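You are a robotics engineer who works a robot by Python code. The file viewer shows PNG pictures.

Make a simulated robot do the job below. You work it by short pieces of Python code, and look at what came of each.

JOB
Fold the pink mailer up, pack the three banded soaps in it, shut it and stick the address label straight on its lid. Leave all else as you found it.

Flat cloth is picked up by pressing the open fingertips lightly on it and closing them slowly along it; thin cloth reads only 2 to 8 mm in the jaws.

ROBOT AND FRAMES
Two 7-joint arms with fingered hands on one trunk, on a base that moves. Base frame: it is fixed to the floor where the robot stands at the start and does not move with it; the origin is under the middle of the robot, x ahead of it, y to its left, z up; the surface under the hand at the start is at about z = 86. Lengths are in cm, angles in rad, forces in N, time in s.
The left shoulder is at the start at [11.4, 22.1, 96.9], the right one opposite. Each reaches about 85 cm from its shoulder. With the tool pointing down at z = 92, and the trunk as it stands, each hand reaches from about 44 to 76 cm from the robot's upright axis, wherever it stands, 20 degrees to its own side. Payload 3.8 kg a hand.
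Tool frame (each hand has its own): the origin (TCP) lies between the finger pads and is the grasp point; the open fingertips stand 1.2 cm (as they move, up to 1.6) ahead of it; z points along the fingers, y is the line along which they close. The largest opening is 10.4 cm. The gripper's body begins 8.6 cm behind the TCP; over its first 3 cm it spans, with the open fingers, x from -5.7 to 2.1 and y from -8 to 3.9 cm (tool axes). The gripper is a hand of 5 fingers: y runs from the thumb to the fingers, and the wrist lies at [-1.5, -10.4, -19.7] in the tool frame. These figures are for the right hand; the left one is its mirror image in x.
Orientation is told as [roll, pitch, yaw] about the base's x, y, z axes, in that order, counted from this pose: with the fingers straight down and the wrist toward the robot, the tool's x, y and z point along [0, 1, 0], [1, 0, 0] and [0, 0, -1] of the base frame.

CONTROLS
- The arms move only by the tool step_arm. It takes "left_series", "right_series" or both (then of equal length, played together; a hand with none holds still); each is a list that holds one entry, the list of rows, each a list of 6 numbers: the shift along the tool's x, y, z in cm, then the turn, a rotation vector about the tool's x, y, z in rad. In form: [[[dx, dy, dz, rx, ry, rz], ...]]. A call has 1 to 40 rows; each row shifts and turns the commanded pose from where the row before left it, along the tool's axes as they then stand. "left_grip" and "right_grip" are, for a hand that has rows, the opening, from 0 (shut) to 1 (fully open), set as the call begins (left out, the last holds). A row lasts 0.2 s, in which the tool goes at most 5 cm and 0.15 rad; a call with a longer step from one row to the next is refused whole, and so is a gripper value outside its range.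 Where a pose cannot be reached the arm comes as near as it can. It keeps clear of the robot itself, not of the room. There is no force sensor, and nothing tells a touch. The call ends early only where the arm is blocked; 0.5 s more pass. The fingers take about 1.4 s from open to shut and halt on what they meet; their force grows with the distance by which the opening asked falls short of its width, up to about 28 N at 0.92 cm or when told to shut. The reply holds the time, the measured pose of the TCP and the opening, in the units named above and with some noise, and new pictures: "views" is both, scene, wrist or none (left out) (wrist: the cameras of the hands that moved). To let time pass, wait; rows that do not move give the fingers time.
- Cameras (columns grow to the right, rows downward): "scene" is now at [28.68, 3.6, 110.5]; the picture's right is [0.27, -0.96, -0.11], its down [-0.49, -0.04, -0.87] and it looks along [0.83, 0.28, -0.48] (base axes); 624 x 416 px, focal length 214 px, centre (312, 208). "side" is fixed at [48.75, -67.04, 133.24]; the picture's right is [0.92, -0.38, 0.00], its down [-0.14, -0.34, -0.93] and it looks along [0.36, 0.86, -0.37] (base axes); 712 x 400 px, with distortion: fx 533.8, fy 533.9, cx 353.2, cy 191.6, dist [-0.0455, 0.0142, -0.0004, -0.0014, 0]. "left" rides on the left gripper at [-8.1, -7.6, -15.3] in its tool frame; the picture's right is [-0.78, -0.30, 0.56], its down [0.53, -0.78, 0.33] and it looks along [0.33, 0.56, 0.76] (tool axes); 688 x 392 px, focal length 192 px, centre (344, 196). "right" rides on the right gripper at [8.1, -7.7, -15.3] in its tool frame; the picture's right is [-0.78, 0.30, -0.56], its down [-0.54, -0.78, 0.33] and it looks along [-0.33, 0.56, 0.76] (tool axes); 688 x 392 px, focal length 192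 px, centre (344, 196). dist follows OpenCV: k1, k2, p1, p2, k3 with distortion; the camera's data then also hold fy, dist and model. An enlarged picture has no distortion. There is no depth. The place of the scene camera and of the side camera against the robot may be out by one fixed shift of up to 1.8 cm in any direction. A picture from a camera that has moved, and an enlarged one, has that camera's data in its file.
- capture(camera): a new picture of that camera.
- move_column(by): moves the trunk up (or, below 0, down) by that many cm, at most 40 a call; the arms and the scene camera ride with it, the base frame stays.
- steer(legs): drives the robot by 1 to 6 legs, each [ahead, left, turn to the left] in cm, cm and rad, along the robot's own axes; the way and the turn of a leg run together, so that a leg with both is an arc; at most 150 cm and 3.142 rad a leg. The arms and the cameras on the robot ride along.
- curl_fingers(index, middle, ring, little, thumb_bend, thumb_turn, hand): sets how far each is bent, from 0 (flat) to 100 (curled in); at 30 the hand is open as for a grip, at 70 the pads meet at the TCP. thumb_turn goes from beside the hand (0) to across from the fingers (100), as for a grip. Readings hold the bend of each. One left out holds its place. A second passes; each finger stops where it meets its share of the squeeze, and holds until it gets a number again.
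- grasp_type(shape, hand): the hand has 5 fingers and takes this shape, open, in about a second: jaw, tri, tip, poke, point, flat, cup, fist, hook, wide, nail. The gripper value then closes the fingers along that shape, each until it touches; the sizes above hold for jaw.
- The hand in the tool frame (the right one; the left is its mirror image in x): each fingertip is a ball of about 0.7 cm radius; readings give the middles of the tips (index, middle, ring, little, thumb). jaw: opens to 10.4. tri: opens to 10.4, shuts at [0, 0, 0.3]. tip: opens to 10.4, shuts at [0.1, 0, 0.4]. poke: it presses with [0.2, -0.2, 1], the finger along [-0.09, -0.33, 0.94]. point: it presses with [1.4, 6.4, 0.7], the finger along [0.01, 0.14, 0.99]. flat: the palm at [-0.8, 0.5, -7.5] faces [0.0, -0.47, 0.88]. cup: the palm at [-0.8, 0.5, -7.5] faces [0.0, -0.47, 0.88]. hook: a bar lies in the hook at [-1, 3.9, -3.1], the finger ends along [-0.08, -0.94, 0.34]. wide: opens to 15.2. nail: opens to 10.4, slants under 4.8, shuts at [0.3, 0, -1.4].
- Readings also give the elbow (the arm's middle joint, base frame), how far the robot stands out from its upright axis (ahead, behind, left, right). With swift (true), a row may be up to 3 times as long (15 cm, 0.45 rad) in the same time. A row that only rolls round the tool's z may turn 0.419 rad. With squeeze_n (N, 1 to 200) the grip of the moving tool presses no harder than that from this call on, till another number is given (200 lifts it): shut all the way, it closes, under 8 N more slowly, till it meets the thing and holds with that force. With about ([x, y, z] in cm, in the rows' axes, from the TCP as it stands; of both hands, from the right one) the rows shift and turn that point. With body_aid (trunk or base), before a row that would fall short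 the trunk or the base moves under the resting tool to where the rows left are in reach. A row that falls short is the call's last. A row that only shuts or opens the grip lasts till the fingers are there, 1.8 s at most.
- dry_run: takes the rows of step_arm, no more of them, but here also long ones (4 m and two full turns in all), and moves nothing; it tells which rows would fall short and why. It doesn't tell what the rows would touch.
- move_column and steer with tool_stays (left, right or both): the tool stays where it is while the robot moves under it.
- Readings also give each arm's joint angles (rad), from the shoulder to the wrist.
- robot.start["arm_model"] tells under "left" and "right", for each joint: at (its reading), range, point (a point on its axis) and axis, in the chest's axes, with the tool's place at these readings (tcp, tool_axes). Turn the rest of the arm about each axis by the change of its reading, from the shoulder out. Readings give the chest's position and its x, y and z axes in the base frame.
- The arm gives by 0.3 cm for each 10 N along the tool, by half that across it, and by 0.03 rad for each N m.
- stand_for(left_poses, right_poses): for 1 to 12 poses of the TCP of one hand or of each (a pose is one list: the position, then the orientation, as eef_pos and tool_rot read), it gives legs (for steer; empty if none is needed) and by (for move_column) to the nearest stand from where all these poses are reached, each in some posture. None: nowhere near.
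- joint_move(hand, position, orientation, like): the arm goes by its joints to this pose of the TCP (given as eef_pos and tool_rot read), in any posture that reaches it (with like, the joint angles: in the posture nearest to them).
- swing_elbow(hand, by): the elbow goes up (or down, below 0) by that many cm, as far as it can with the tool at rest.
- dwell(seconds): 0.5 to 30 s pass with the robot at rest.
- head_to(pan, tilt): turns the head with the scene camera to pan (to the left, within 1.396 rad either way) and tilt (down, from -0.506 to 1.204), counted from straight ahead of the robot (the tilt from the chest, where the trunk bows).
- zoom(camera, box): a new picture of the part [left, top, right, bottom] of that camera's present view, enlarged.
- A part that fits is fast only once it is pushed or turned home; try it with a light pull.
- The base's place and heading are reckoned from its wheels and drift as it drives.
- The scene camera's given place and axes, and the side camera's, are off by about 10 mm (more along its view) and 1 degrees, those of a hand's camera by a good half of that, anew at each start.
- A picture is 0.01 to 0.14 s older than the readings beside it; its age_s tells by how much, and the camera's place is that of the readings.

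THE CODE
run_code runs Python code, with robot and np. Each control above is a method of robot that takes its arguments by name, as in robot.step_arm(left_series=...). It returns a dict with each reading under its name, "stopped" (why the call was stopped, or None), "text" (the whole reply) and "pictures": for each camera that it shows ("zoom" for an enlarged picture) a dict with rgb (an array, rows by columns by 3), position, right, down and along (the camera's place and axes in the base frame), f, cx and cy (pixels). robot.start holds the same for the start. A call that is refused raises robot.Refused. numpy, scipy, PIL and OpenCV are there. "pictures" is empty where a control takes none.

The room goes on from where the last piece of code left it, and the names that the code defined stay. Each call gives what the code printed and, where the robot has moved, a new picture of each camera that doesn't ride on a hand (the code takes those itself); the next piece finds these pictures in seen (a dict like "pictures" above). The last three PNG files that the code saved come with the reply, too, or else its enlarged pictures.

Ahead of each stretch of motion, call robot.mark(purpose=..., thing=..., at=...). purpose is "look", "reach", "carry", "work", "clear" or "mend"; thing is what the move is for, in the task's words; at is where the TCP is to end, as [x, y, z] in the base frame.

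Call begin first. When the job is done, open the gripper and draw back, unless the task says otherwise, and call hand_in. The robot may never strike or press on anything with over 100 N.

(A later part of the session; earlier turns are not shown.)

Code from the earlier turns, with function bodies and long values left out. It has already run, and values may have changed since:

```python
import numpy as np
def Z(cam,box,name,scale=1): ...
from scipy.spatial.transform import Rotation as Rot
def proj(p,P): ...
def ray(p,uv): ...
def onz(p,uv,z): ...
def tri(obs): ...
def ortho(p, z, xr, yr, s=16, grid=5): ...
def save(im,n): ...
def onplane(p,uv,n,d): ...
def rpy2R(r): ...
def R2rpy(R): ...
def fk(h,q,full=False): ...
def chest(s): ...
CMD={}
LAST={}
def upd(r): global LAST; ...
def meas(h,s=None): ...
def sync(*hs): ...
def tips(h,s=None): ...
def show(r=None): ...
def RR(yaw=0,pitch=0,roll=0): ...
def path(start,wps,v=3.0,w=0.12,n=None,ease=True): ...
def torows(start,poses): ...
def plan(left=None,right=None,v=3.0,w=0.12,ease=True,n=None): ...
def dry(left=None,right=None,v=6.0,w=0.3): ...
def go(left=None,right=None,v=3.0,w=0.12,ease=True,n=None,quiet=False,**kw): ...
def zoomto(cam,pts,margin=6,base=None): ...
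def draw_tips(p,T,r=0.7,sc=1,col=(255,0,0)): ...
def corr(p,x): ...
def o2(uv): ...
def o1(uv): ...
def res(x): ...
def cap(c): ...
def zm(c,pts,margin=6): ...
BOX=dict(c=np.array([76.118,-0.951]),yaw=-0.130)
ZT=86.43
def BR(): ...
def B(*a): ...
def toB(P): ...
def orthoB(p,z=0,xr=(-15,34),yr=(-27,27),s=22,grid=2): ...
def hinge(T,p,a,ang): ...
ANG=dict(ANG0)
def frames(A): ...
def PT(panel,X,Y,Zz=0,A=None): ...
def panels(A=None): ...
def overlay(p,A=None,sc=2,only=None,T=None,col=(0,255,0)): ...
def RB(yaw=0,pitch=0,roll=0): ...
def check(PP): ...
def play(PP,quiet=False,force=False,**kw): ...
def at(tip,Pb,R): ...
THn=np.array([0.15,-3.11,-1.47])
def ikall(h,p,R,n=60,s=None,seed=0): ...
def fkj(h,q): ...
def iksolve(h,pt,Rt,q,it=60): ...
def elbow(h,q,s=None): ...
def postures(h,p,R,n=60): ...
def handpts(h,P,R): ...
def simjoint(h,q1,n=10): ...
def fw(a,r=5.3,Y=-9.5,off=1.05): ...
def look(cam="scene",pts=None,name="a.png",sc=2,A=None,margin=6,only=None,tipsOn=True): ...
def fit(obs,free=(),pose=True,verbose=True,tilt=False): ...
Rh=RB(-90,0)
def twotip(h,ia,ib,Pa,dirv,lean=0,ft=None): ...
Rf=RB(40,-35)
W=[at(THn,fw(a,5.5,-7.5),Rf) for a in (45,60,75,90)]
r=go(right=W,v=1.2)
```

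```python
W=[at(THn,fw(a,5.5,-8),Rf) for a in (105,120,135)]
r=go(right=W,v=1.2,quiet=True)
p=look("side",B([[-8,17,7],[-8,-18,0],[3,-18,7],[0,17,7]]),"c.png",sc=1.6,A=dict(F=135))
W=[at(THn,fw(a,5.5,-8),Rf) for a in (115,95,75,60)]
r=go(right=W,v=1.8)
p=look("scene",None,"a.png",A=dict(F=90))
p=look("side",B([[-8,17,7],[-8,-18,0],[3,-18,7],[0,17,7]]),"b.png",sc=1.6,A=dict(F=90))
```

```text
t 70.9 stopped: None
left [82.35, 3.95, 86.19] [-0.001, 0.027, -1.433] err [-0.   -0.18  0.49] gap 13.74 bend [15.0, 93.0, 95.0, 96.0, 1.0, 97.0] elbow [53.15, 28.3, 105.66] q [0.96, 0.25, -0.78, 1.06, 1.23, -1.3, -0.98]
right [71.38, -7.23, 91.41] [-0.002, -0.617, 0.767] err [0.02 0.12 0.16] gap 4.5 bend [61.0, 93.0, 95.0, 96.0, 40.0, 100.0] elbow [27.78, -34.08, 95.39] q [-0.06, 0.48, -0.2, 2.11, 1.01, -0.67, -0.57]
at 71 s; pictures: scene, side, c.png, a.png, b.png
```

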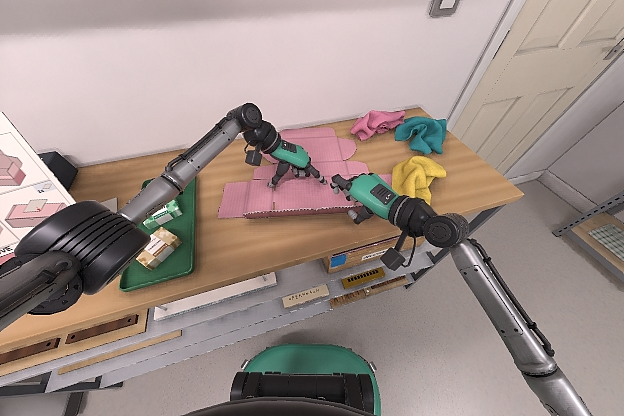

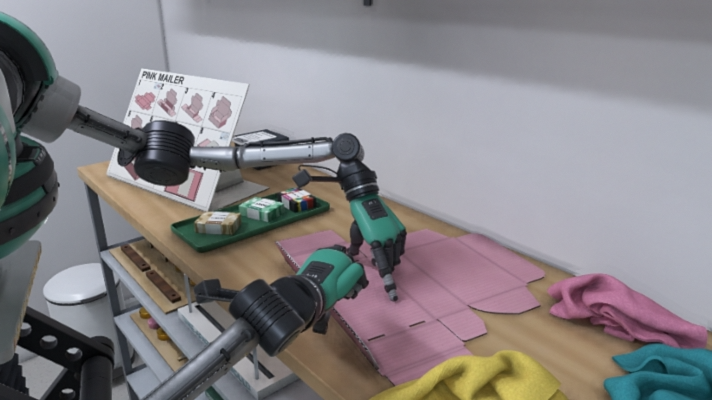

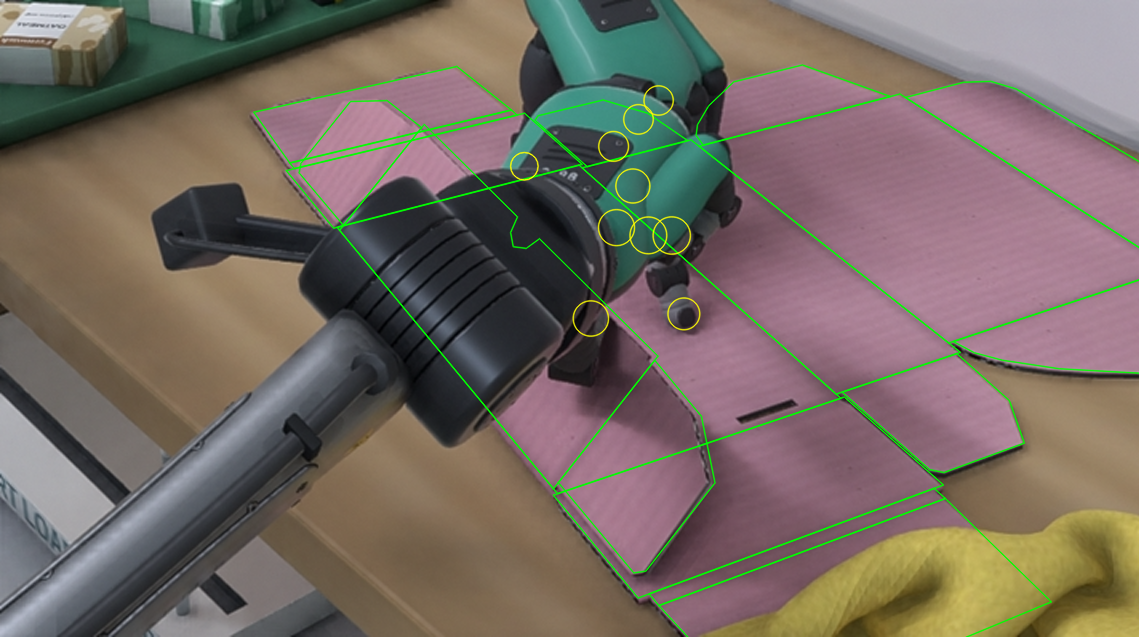

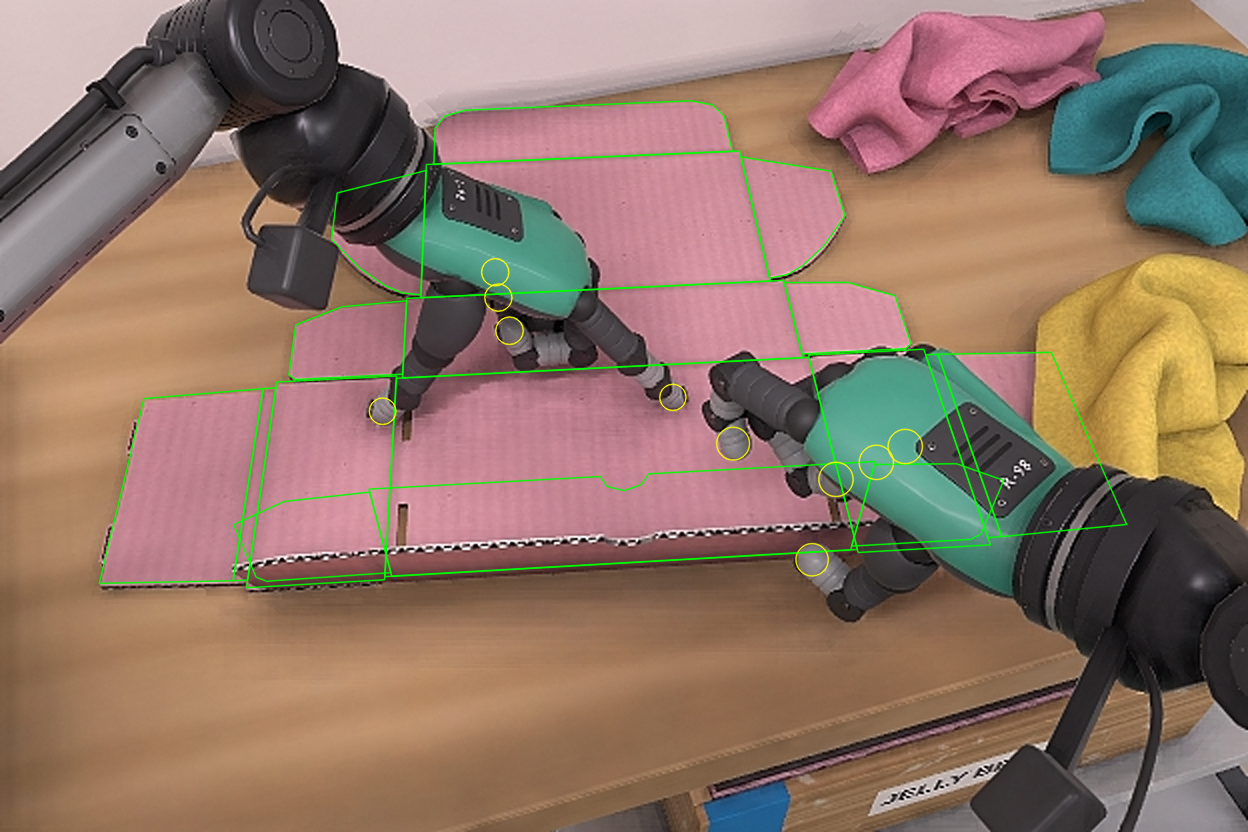

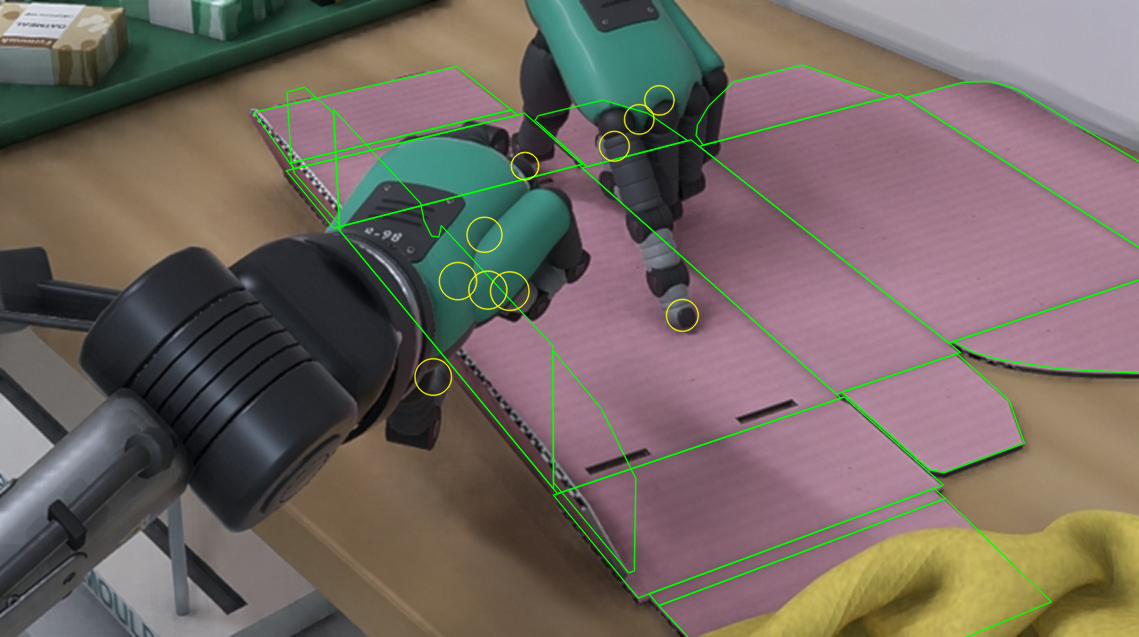

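```python
ANG["F"]=63
fit([("a",(234,569),"eFL",-11.3,17.2),("a",(604,537),"F",-13.1,1.05),("a",(651,535),"F",-13.1,-1.05),("b",(254,111),"eFL",-11.3,17.2)],["F"],pose=False)
T=tips("right"); print(toB(T)[4], fw(ANG["F"],5.5,-8))
p=look("left",T[[4]],"a.png",margin=22,sc=1.5)
p=look("scene",T[[4]],"b.png",margin=14,sc=1.5)
p=look("scene",B([[-12,17,0],[-6,-10,6]]),"c.png",margin=4,sc=2,only=[])
```

```text
BOX [78.52 -0.9 ] 0.0693 {'F': 64.4} res [0.17 0.03 0.13 0.28]
[-10.164  -7.88    4.34 ] [-9.942 -8.     4.507]
at 71 s; pictures: a.png, b.png, c.png
```

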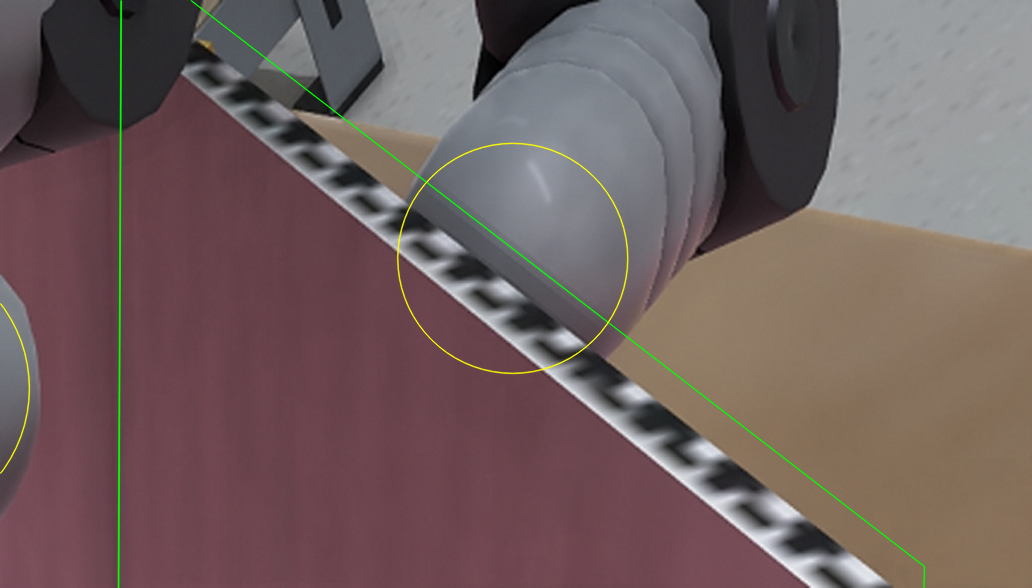

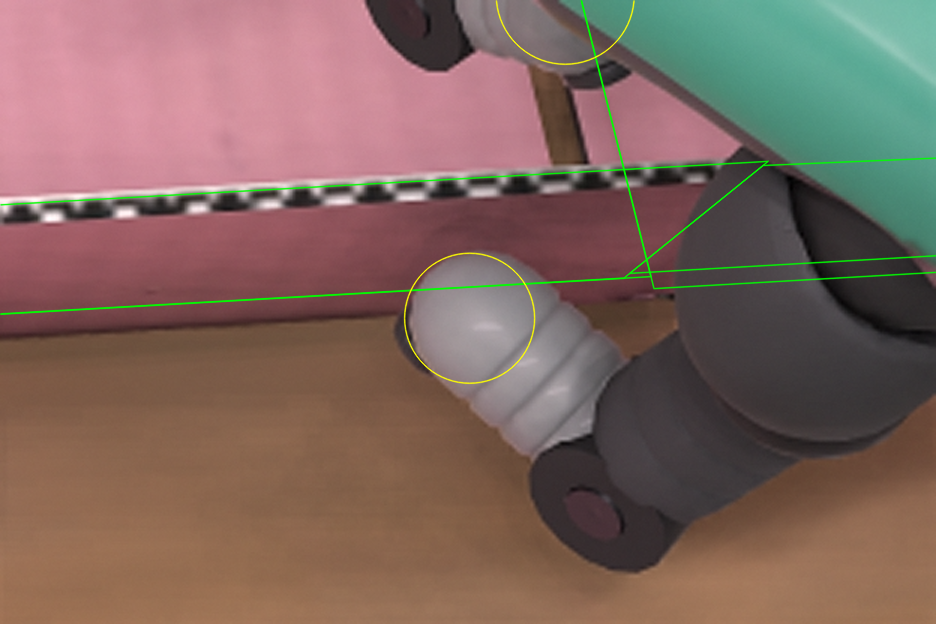

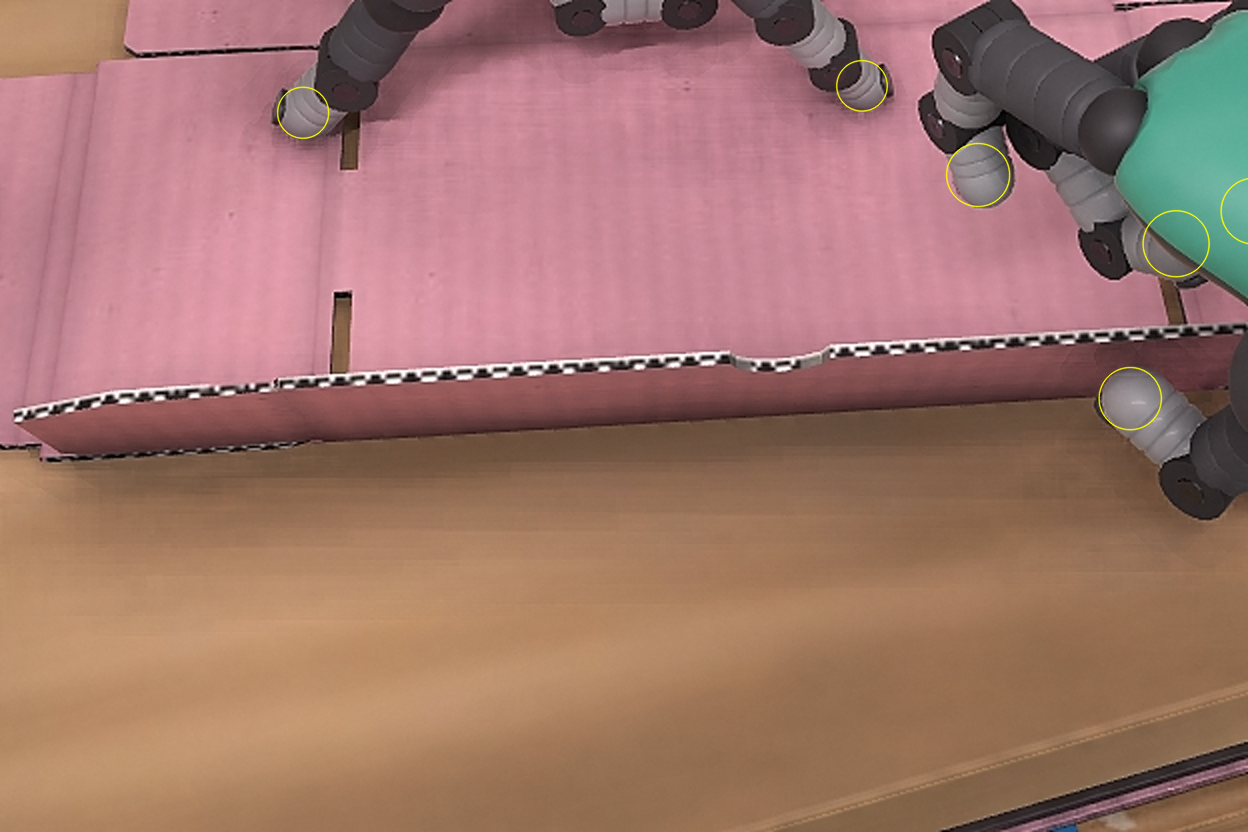

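```python
Rf=RB(28,-32)
robot.mark(purpose="work",thing="crease the front wall of the pink mailer",at=at(THn,fw(170,5.2,-9.5,1.25),Rf)[0].tolist())
W=[at(THn,fw(a,5.4,y,o),Rf) for a,y,o in ((80,-8.4,1.05),(100,-9,1.05),(120,-9.5,1.05),(140,-9.5,1.1),(157,-9.5,1.2),(168,-9.5,1.3))]
r=go(right=W,v=1.5)
print(r["right_fingertips"])
p=look("side",B([[-8,17,7],[-8,-18,0],[3,-18,7],[0,17,7]]),"c.png",sc=1.6,A=dict(F=170))
p=look("scene",None,"a.png",A=dict(F=170))
```

```text
t 73.2 stopped: None
left [81.81, 4.09, 86.15] [0.006, 0.033, -1.434] err [-0.54 -0.04  0.45] gap 13.89 bend [12.0, 93.0, 95.0, 96.0, 0.0, 98.0] elbow [53.15, 28.3, 105.66] q [0.96, 0.25, -0.78, 1.06, 1.22, -1.3, -0.98]
right [79.6, -9.01, 90.4] [-0.001, -0.554, 0.547] err [-0.95 -0.2   1.17] gap 4.6 bend [61.0, 93.0, 95.0, 96.0, 40.0, 100.0] elbow [33.74, -29.05, 94.07] q [0.15, 0.3, -0.22, 1.89, 0.67, -0.74, -0.35]
[[0.11, 3.02, -1.38], [-0.9, -0.32, -4.69], [-2.47, -0.69, -5.46], [-3.57, -0.8, -6.16], [0.24, -3.05, -1.42]]
at 73 s; pictures: scene, side, c.png, a.png
```

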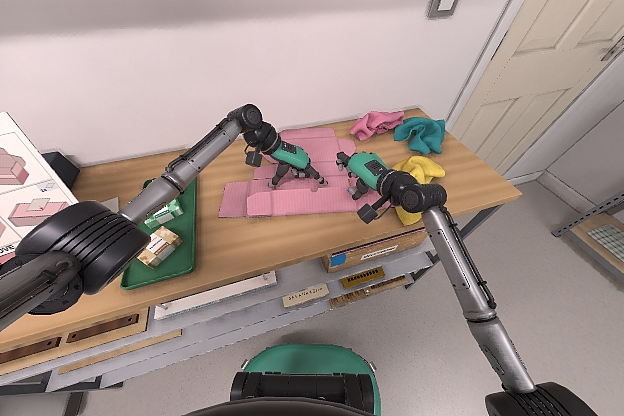

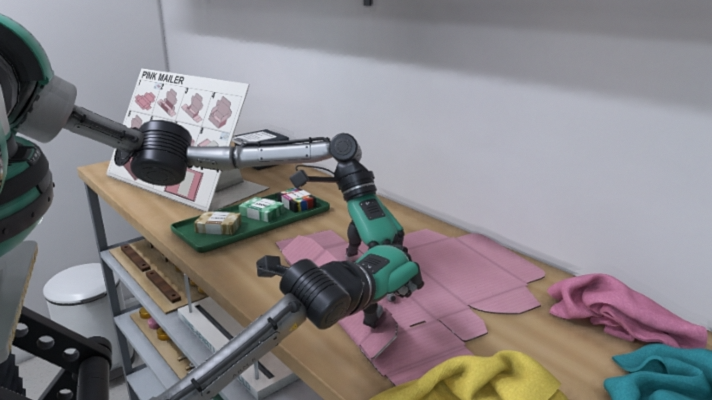

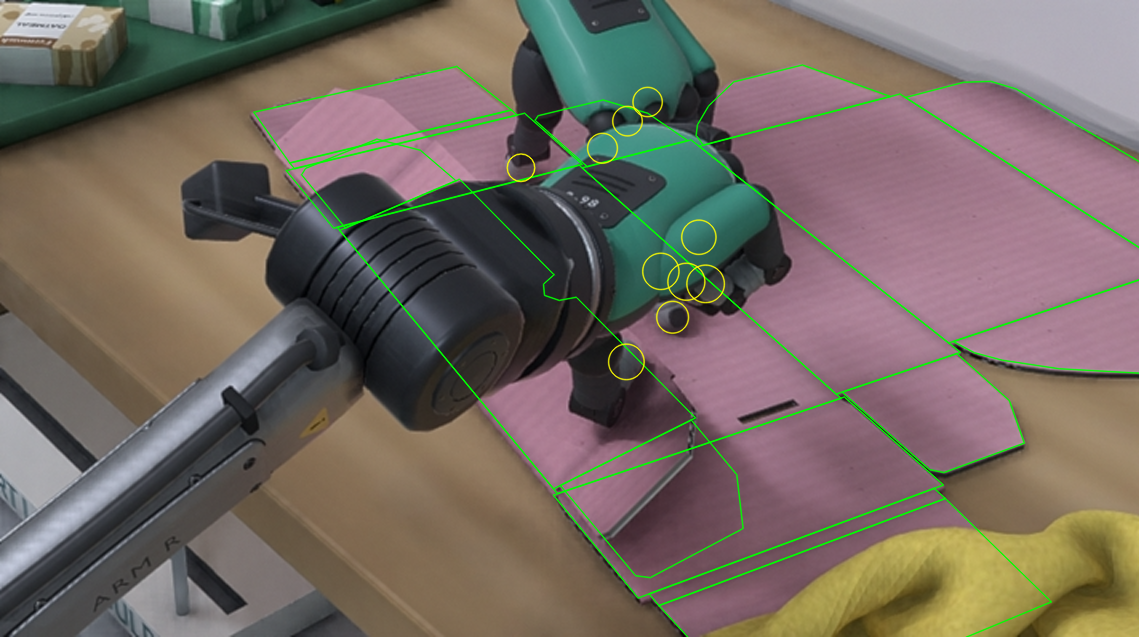

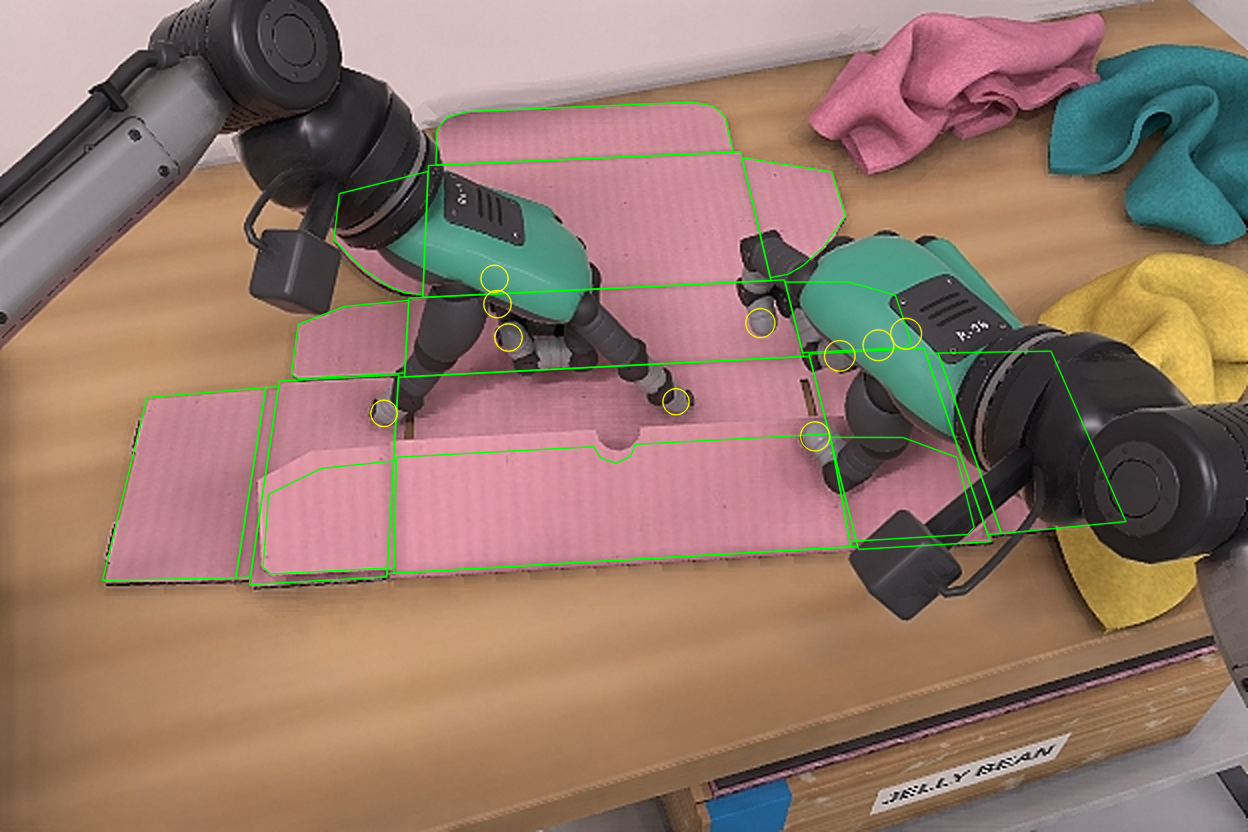

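```python
W=[at(THn,fw(a,5.5,y,o),Rf) for a,y,o in ((148,-9.5,1.2),(130,-9.5,1.1),(110,-9.5,1.05),(90,-9.5,1.05),(70,-9.5,1.05),(55,-9.5,1.05))]
r=go(right=W,v=2)
p=look("scene",None,"a.png",A=dict(F=75))
p=look("side",B([[-8,17,7],[-8,-18,0],[3,-18,7],[0,17,7]]),"b.png",sc=1.6,A=dict(F=75))
```

```text
t 75.1 stopped: None
left [82.43, 4.04, 86.2] [-0.001, 0.031, -1.434] err [ 0.08 -0.09  0.5 ] gap 13.65 bend [15.0, 93.0, 95.0, 96.0, 0.0, 97.0] elbow [52.84, 28.13, 105.2] q [0.97, 0.25, -0.78, 1.06, 1.22, -1.3, -0.97]
right [71.66, -9.5, 90.91] [0.0, -0.562, 0.554] err [ 0.12 -0.06  0.18] gap 4.6 bend [61.0, 93.0, 95.0, 96.0, 40.0, 100.0] elbow [25.72, -30.63, 94.2] q [-0.15, 0.35, -0.15, 2.19, 0.64, -0.72, -0.32]
at 75 s; pictures: scene, side, a.png, b.png
```

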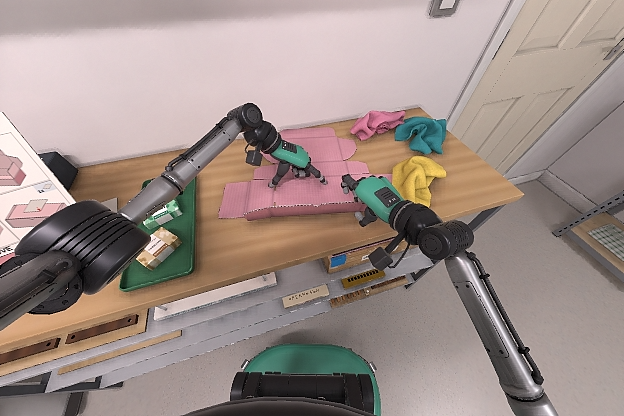

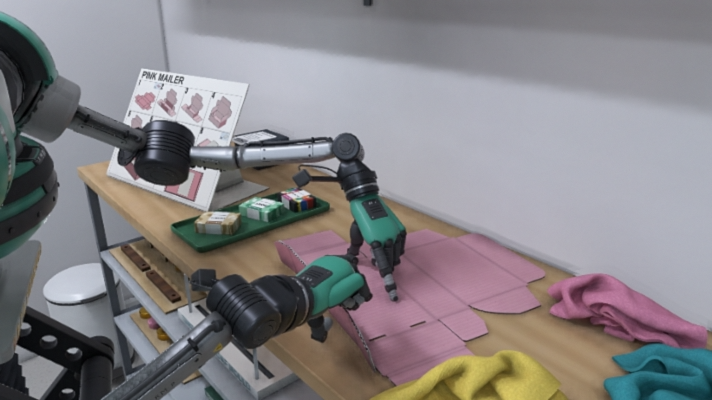

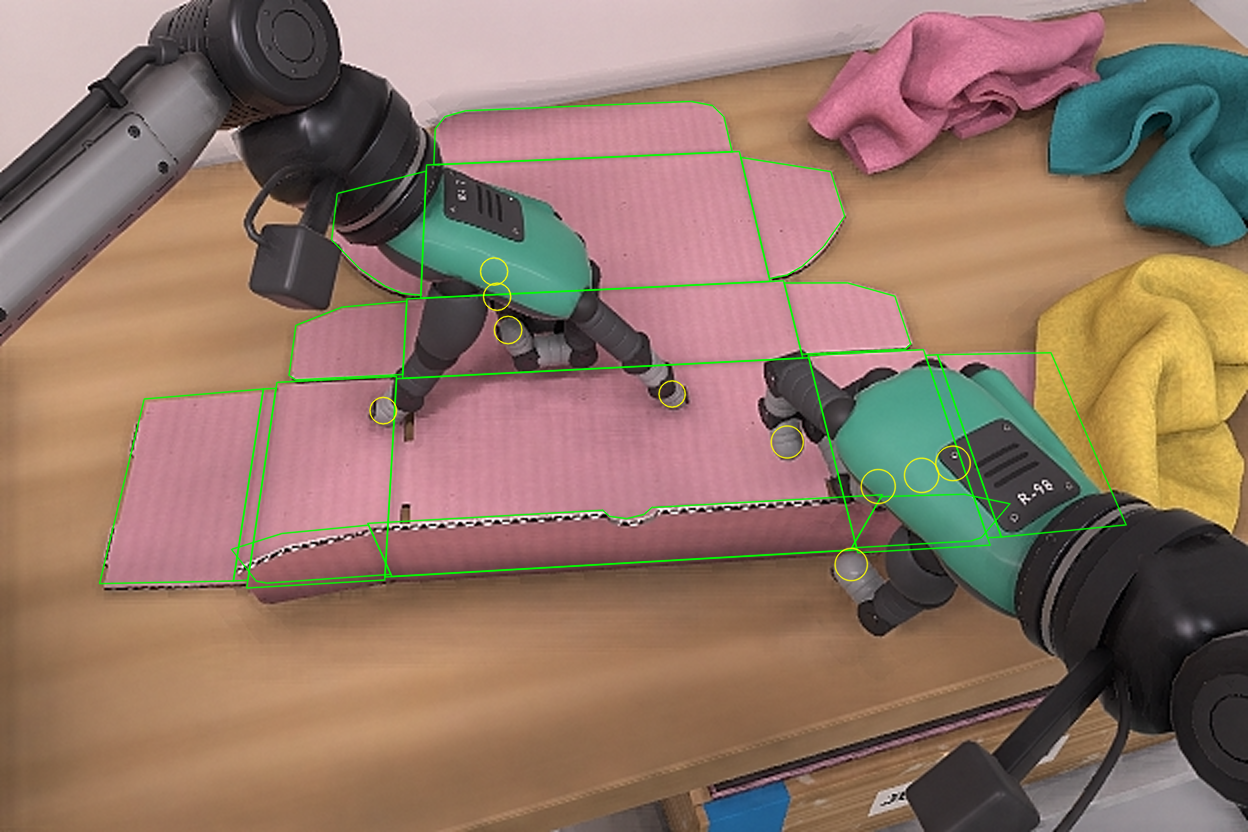

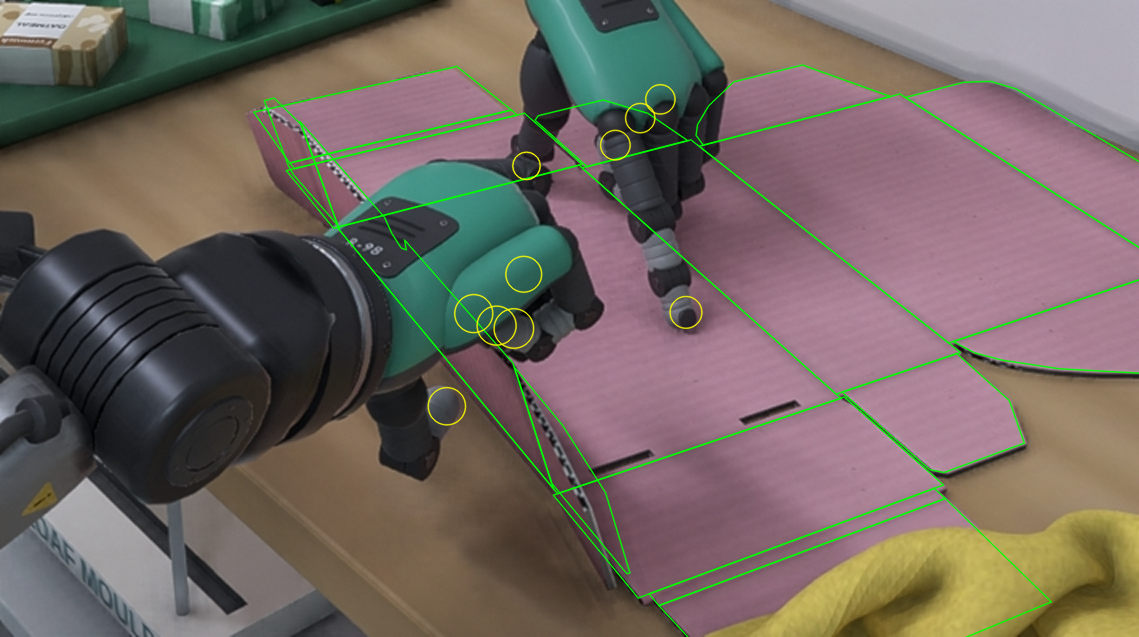

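```python
ANG.update(F=74,eFL=-10,eFR=-8)
fit([("a",(238,572),"eFL",-11.3,17.2),("a",(606,512),"F",-13.1,1.05),("a",(654,509),"F",-13.1,-1.05),("b",(248,112),"eFL",-11.3,17.2),("a",(104,586),"iL",-6.05,24.78),("a",(147,400),"iL",6.05,24.78),("a",(834,171),"wR",23.4,-15.75),("a",(899,296),"eBR",11.3,-17.2)],["F","eFL"])
robot.mark(purpose="reach",thing="front wall of the pink mailer",at=B(PT("F",-10.2,0,-0.12)).tolist())
Rp=RB(0,-16)
Lup=[(CMD["left"][0]+[0,0,3],CMD["left"][1]),(B(6,16,10),RB(-85,0))]
Rup=[at(THn,(-12,-9,8),RB(20,-26)),(B(PT("F",-17,-1.5,-0.12)),Rp)]
r=go(Lup,Rup,v=2.5)
r=upd(robot.grasp_type(shape="jaw",hand="right"))
r=upd(robot.grasp_type(shape="flat",hand="left")); print(r["left_fingertips"],r["left_bend"])
p=look("scene",None,"a.png")
```

```text
BOX [78.45 -1.12] 0.0698 {'F': 74.7, 'eFL': -9.5} res [0.08 0.07 0.12 0.08 0.08 0.03 0.06 0.05]
t 77.8 stopped: None
left [83.15, 15.22, 96.44] [-0.001, 0.004, -1.416] err [-0.17 -0.04  0.01] gap 13.31 bend [13.0, 93.0, 95.0, 96.0, 0.0, 97.0] elbow [52.3, 35.35, 108.85] q [1.05, 0.49, -0.66, 1.21, 1.39, -1.51, -0.98]
right [69.02, -3.25, 96.3] [0.001, -0.278, 0.071] err [-0.09  0.03 -0.11] gap 4.6 bend [61.0, 93.0, 95.0, 96.0, 40.0, 100.0] elbow [33.34, -22.73, 92.88] q [0.15, 0.13, -0.6, 2.31, -0.31, -1.49, 0.47]
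[[-1.25, 9.4, -2.18], [1.15, 10.02, -1.32], [3.29, 9.2, -1.87], [5.5, 6.99, -3.01], [-4.78, 5.19, -4.44]] [1.0, 4.0, 4.0, 10.0, 32.0, 10.0]
at 80 s; pictures: scene, side, a.png
```

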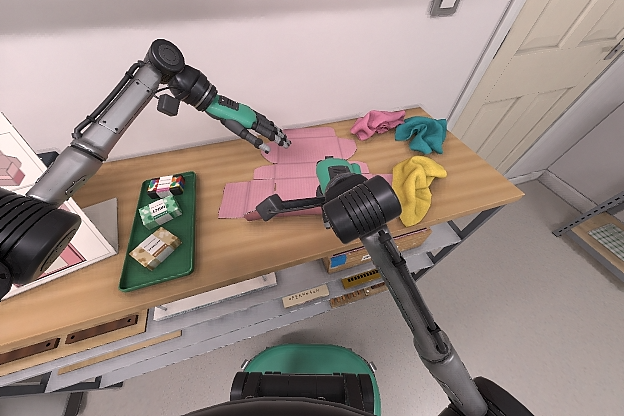

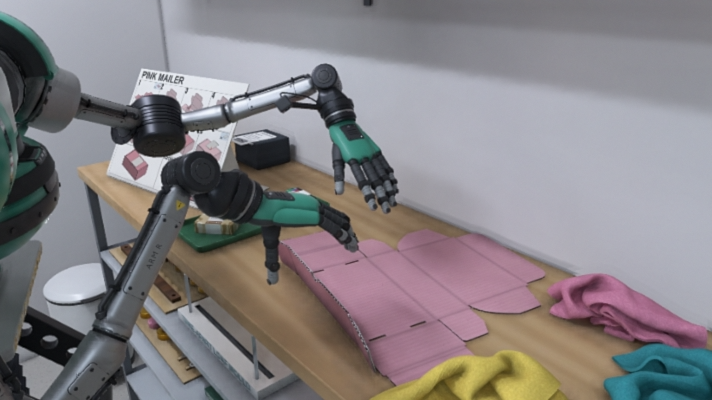

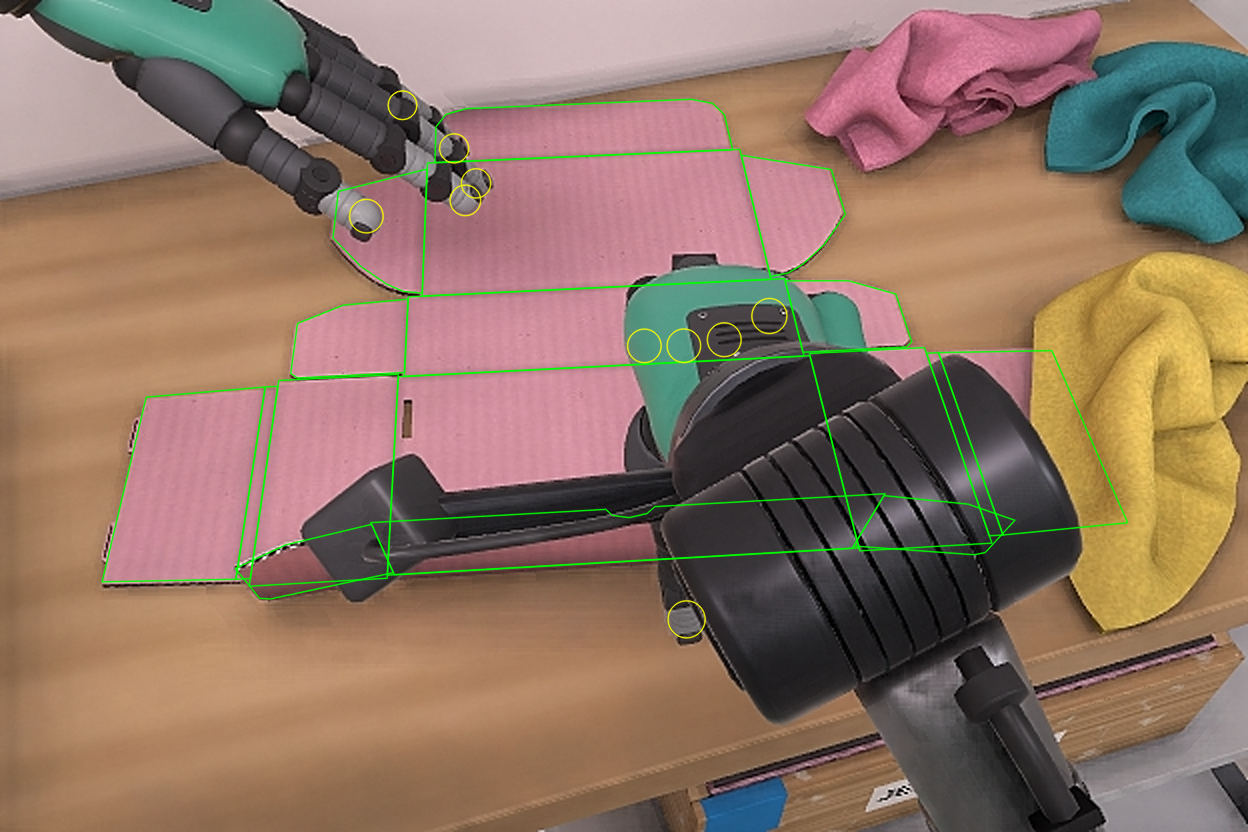

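```python
r=upd(robot.curl_fingers(thumb_turn=45,thumb_bend=100,hand="left")); print(r["left_fingertips"],r["left_bend"])
Rp=RB(0,-15)
r=go(right=[(B(PT("F",-10.3,0,-0.12)),Rp)],v=2,right_grip=0.4,squeeze_n=16)
print(r["right_fingertips"])
r=upd(robot.curl_fingers(index=78,middle=78,thumb_bend=78,hand="right")); show(r); print(r["right_fingertips"])
T=tips("right")
p=look("side",T,"a.png",margin=40,sc=1.5)
p=look("right",T,"b.png",margin=40,sc=1.5)
p=look("scene",tips("left"),"c.png",margin=30,sc=1.5,only=[])
```

```text
[[-1.13, 9.48, -2.15], [1.09, 10.7, -1.85], [3.34, 9.84, -2.44], [5.49, 7.6, -3.6], [-3.69, 3.99, -4.43]] [1.0, 0.0, 0.0, 0.0, 100.0, 17.0]
t 82.6 stopped: None
left [83.15, 15.22, 96.43] [-0.001, 0.004, -1.416] err [-0.17 -0.04  0.  ] gap 4.96 bend [1.0, 0.0, 0.0, 0.0, 100.0, 5.0] elbow [52.33, 35.23, 108.9] q [1.05, 0.49, -0.66, 1.21, 1.39, -1.51, -0.98]
right [70.69, -1.61, 89.88] [0.0, -0.26, 0.073] err [-0.07  0.05 -0.07] gap 4.09 bend [56.0, 53.0, 54.0, 54.0, 55.0, 100.0] elbow [34.49, -26.05, 93.51] q [0.2, 0.23, -0.7, 2.13, -0.29, -1.35, 0.66]
[[0.6, 2.6, 0.38], [-1.11, 2.84, 0.38], [-2.72, 2.95, 0.09], [-4.34, 3.1, -1.12], [-0.03, -2.39, 0.18]]
t 83.9 stopped: None
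left [83.13, 15.21, 96.45] [-0.001, 0.004, -1.416] err [-0.19 -0.05  0.02] gap 5.02 bend [1.0, 0.0, 0.0, 0.0, 97.0, 6.0] elbow [52.33, 35.23, 108.9] q [1.05, 0.49, -0.66, 1.21, 1.39, -1.51, -0.98]
right [70.65, -1.62, 89.85] [0.0, -0.258, 0.075] err [-0.11  0.04 -0.1 ] gap 0.0 bend [70.0, 71.0, 54.0, 54.0, 74.0, 100.0] elbow [34.54, -25.83, 93.26] q [0.2, 0.23, -0.7, 2.13, -0.29, -1.35, 0.66]
[[0.67, 1.12, -0.03], [-0.99, 1.23, -0.3], [-2.72, 2.95, 0.09], [-4.34, 3.1, -1.12], [0.25, -0.14, 0.04]]
at 84 s; pictures: scene, side, a.png, b.png, c.png
```

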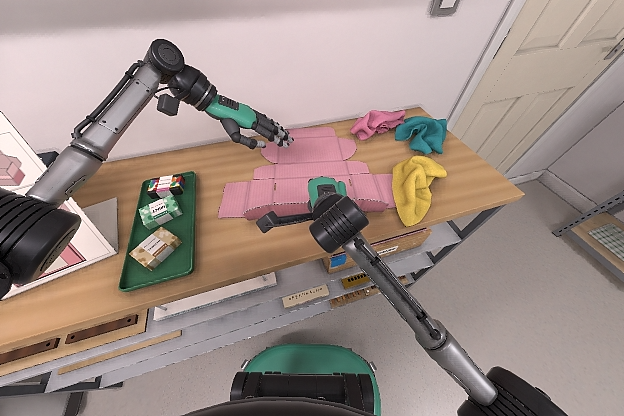

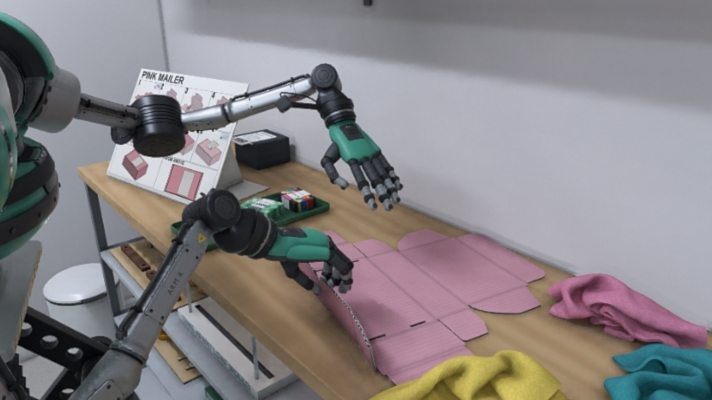

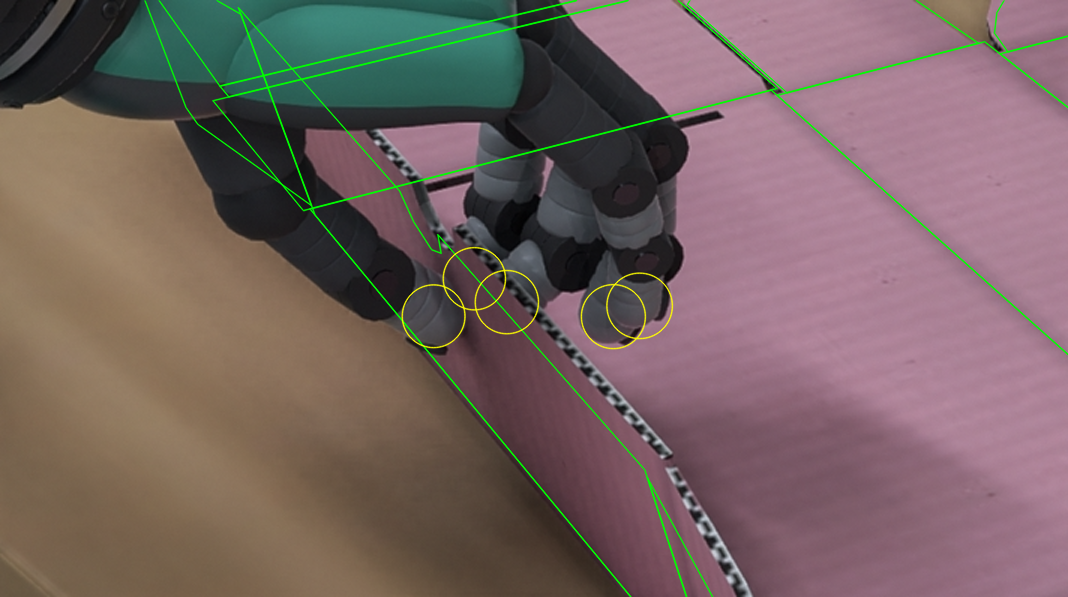

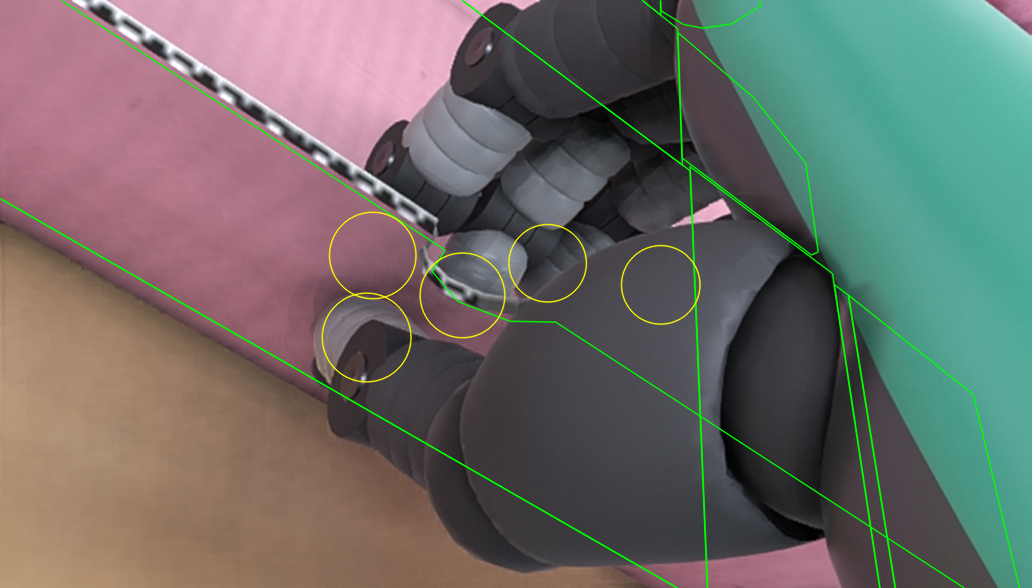

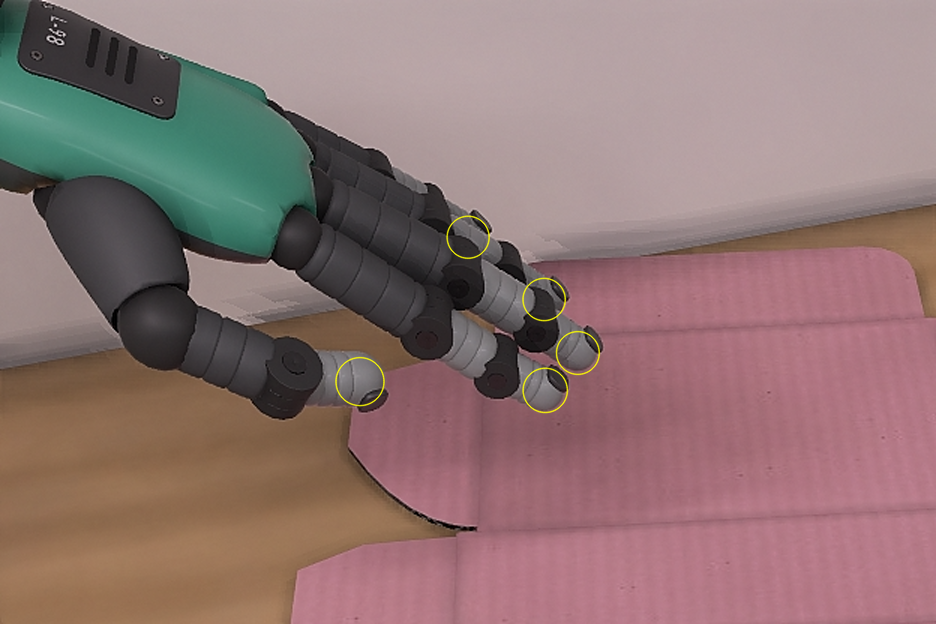

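```python
r=upd(robot.curl_fingers(thumb_turn=100,thumb_bend=100,hand="left")); print(r["left_fingertips"],r["left_bend"])
def Tbox(): M=np.eye(4); M[:3,:3]=BR(); M[:3,3]=np.r_[BOX["c"],ZT]; return M
def M4(pose): M=np.eye(4); M[:3,:3]=pose[1]; M[:3,3]=pose[0]; return M
def P4(M): return (M[:3,3].copy(),M[:3,:3].copy())
GR=np.linalg.inv(Tbox())@M4(CMD["right"])
def boxM(c,yaw,dz=0):
    M=np.eye(4); M[:3,:3]=Rot.from_rotvec([0,0,yaw]).as_matrix(); M[:3,3]=[c[0],c[1],ZT+dz]; return M
cN,yN=np.array([70.8,1.6]),0.2
Wr=[P4(boxM(BOX["c"]+(cN-BOX["c"])*0.35,BOX["yaw"],0.15)@GR),P4(boxM(cN,yN,0.15)@GR)]
robot.mark(purpose="carry",thing="pink mailer (nearer, clear of the cloth)",at=Wr[-1][0].tolist())
old=dict(BOX); BOX["c"],BOX["yaw"]=cN,yN
IXf=np.array([-1.13,9.48,-2.15]); RL=RB(-90,2)
Wl=[at(IXf,(12,20,10),RL)]
r=go(Wl,Wr,v=1.6)
print(r["left_fingertips"],r["left_bend"])
p=look("scene",None,"a.png")
p=look("scene",tips("left"),"b.png",margin=30,sc=1.5,only=[])
```

```text
[[-1.13, 9.48, -2.15], [1.09, 10.7, -1.85], [3.34, 9.84, -2.44], [5.49, 7.6, -3.6], [-3.94, 4.04, -4.74]] [1.0, 0.0, 0.0, 0.0, 99.0, 6.0]
t 88.2 stopped: None
left [77.93, 33.14, 94.68] [-0.004, 0.035, -1.371] err [ 0.13 -0.03  0.07] gap 4.97 bend [0.0, 0.0, 0.0, 0.0, 99.0, 6.0] elbow [44.84, 44.15, 108.87] q [0.83, 0.84, -0.47, 1.31, 1.54, -1.59, -1.18]
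right [63.29, 0.15, 90.04] [0.003, -0.262, 0.199] err [ 0.04  0.08 -0.06] gap 0.0 bend [70.0, 71.0, 54.0, 54.0, 75.0, 100.0] elbow [30.26, -28.17, 93.64] q [0.05, 0.32, -0.79, 2.33, -0.34, -1.34, 0.65]
[[-1.08, 9.32, -2.2], [1.09, 10.7, -1.85], [3.34, 9.84, -2.44], [5.49, 7.6, -3.6], [-3.8, 4.1, -4.71]] [0.0, 0.0, 0.0, 0.0, 99.0, 6.0]
at 88 s; pictures: scene, side, a.png, b.png
```

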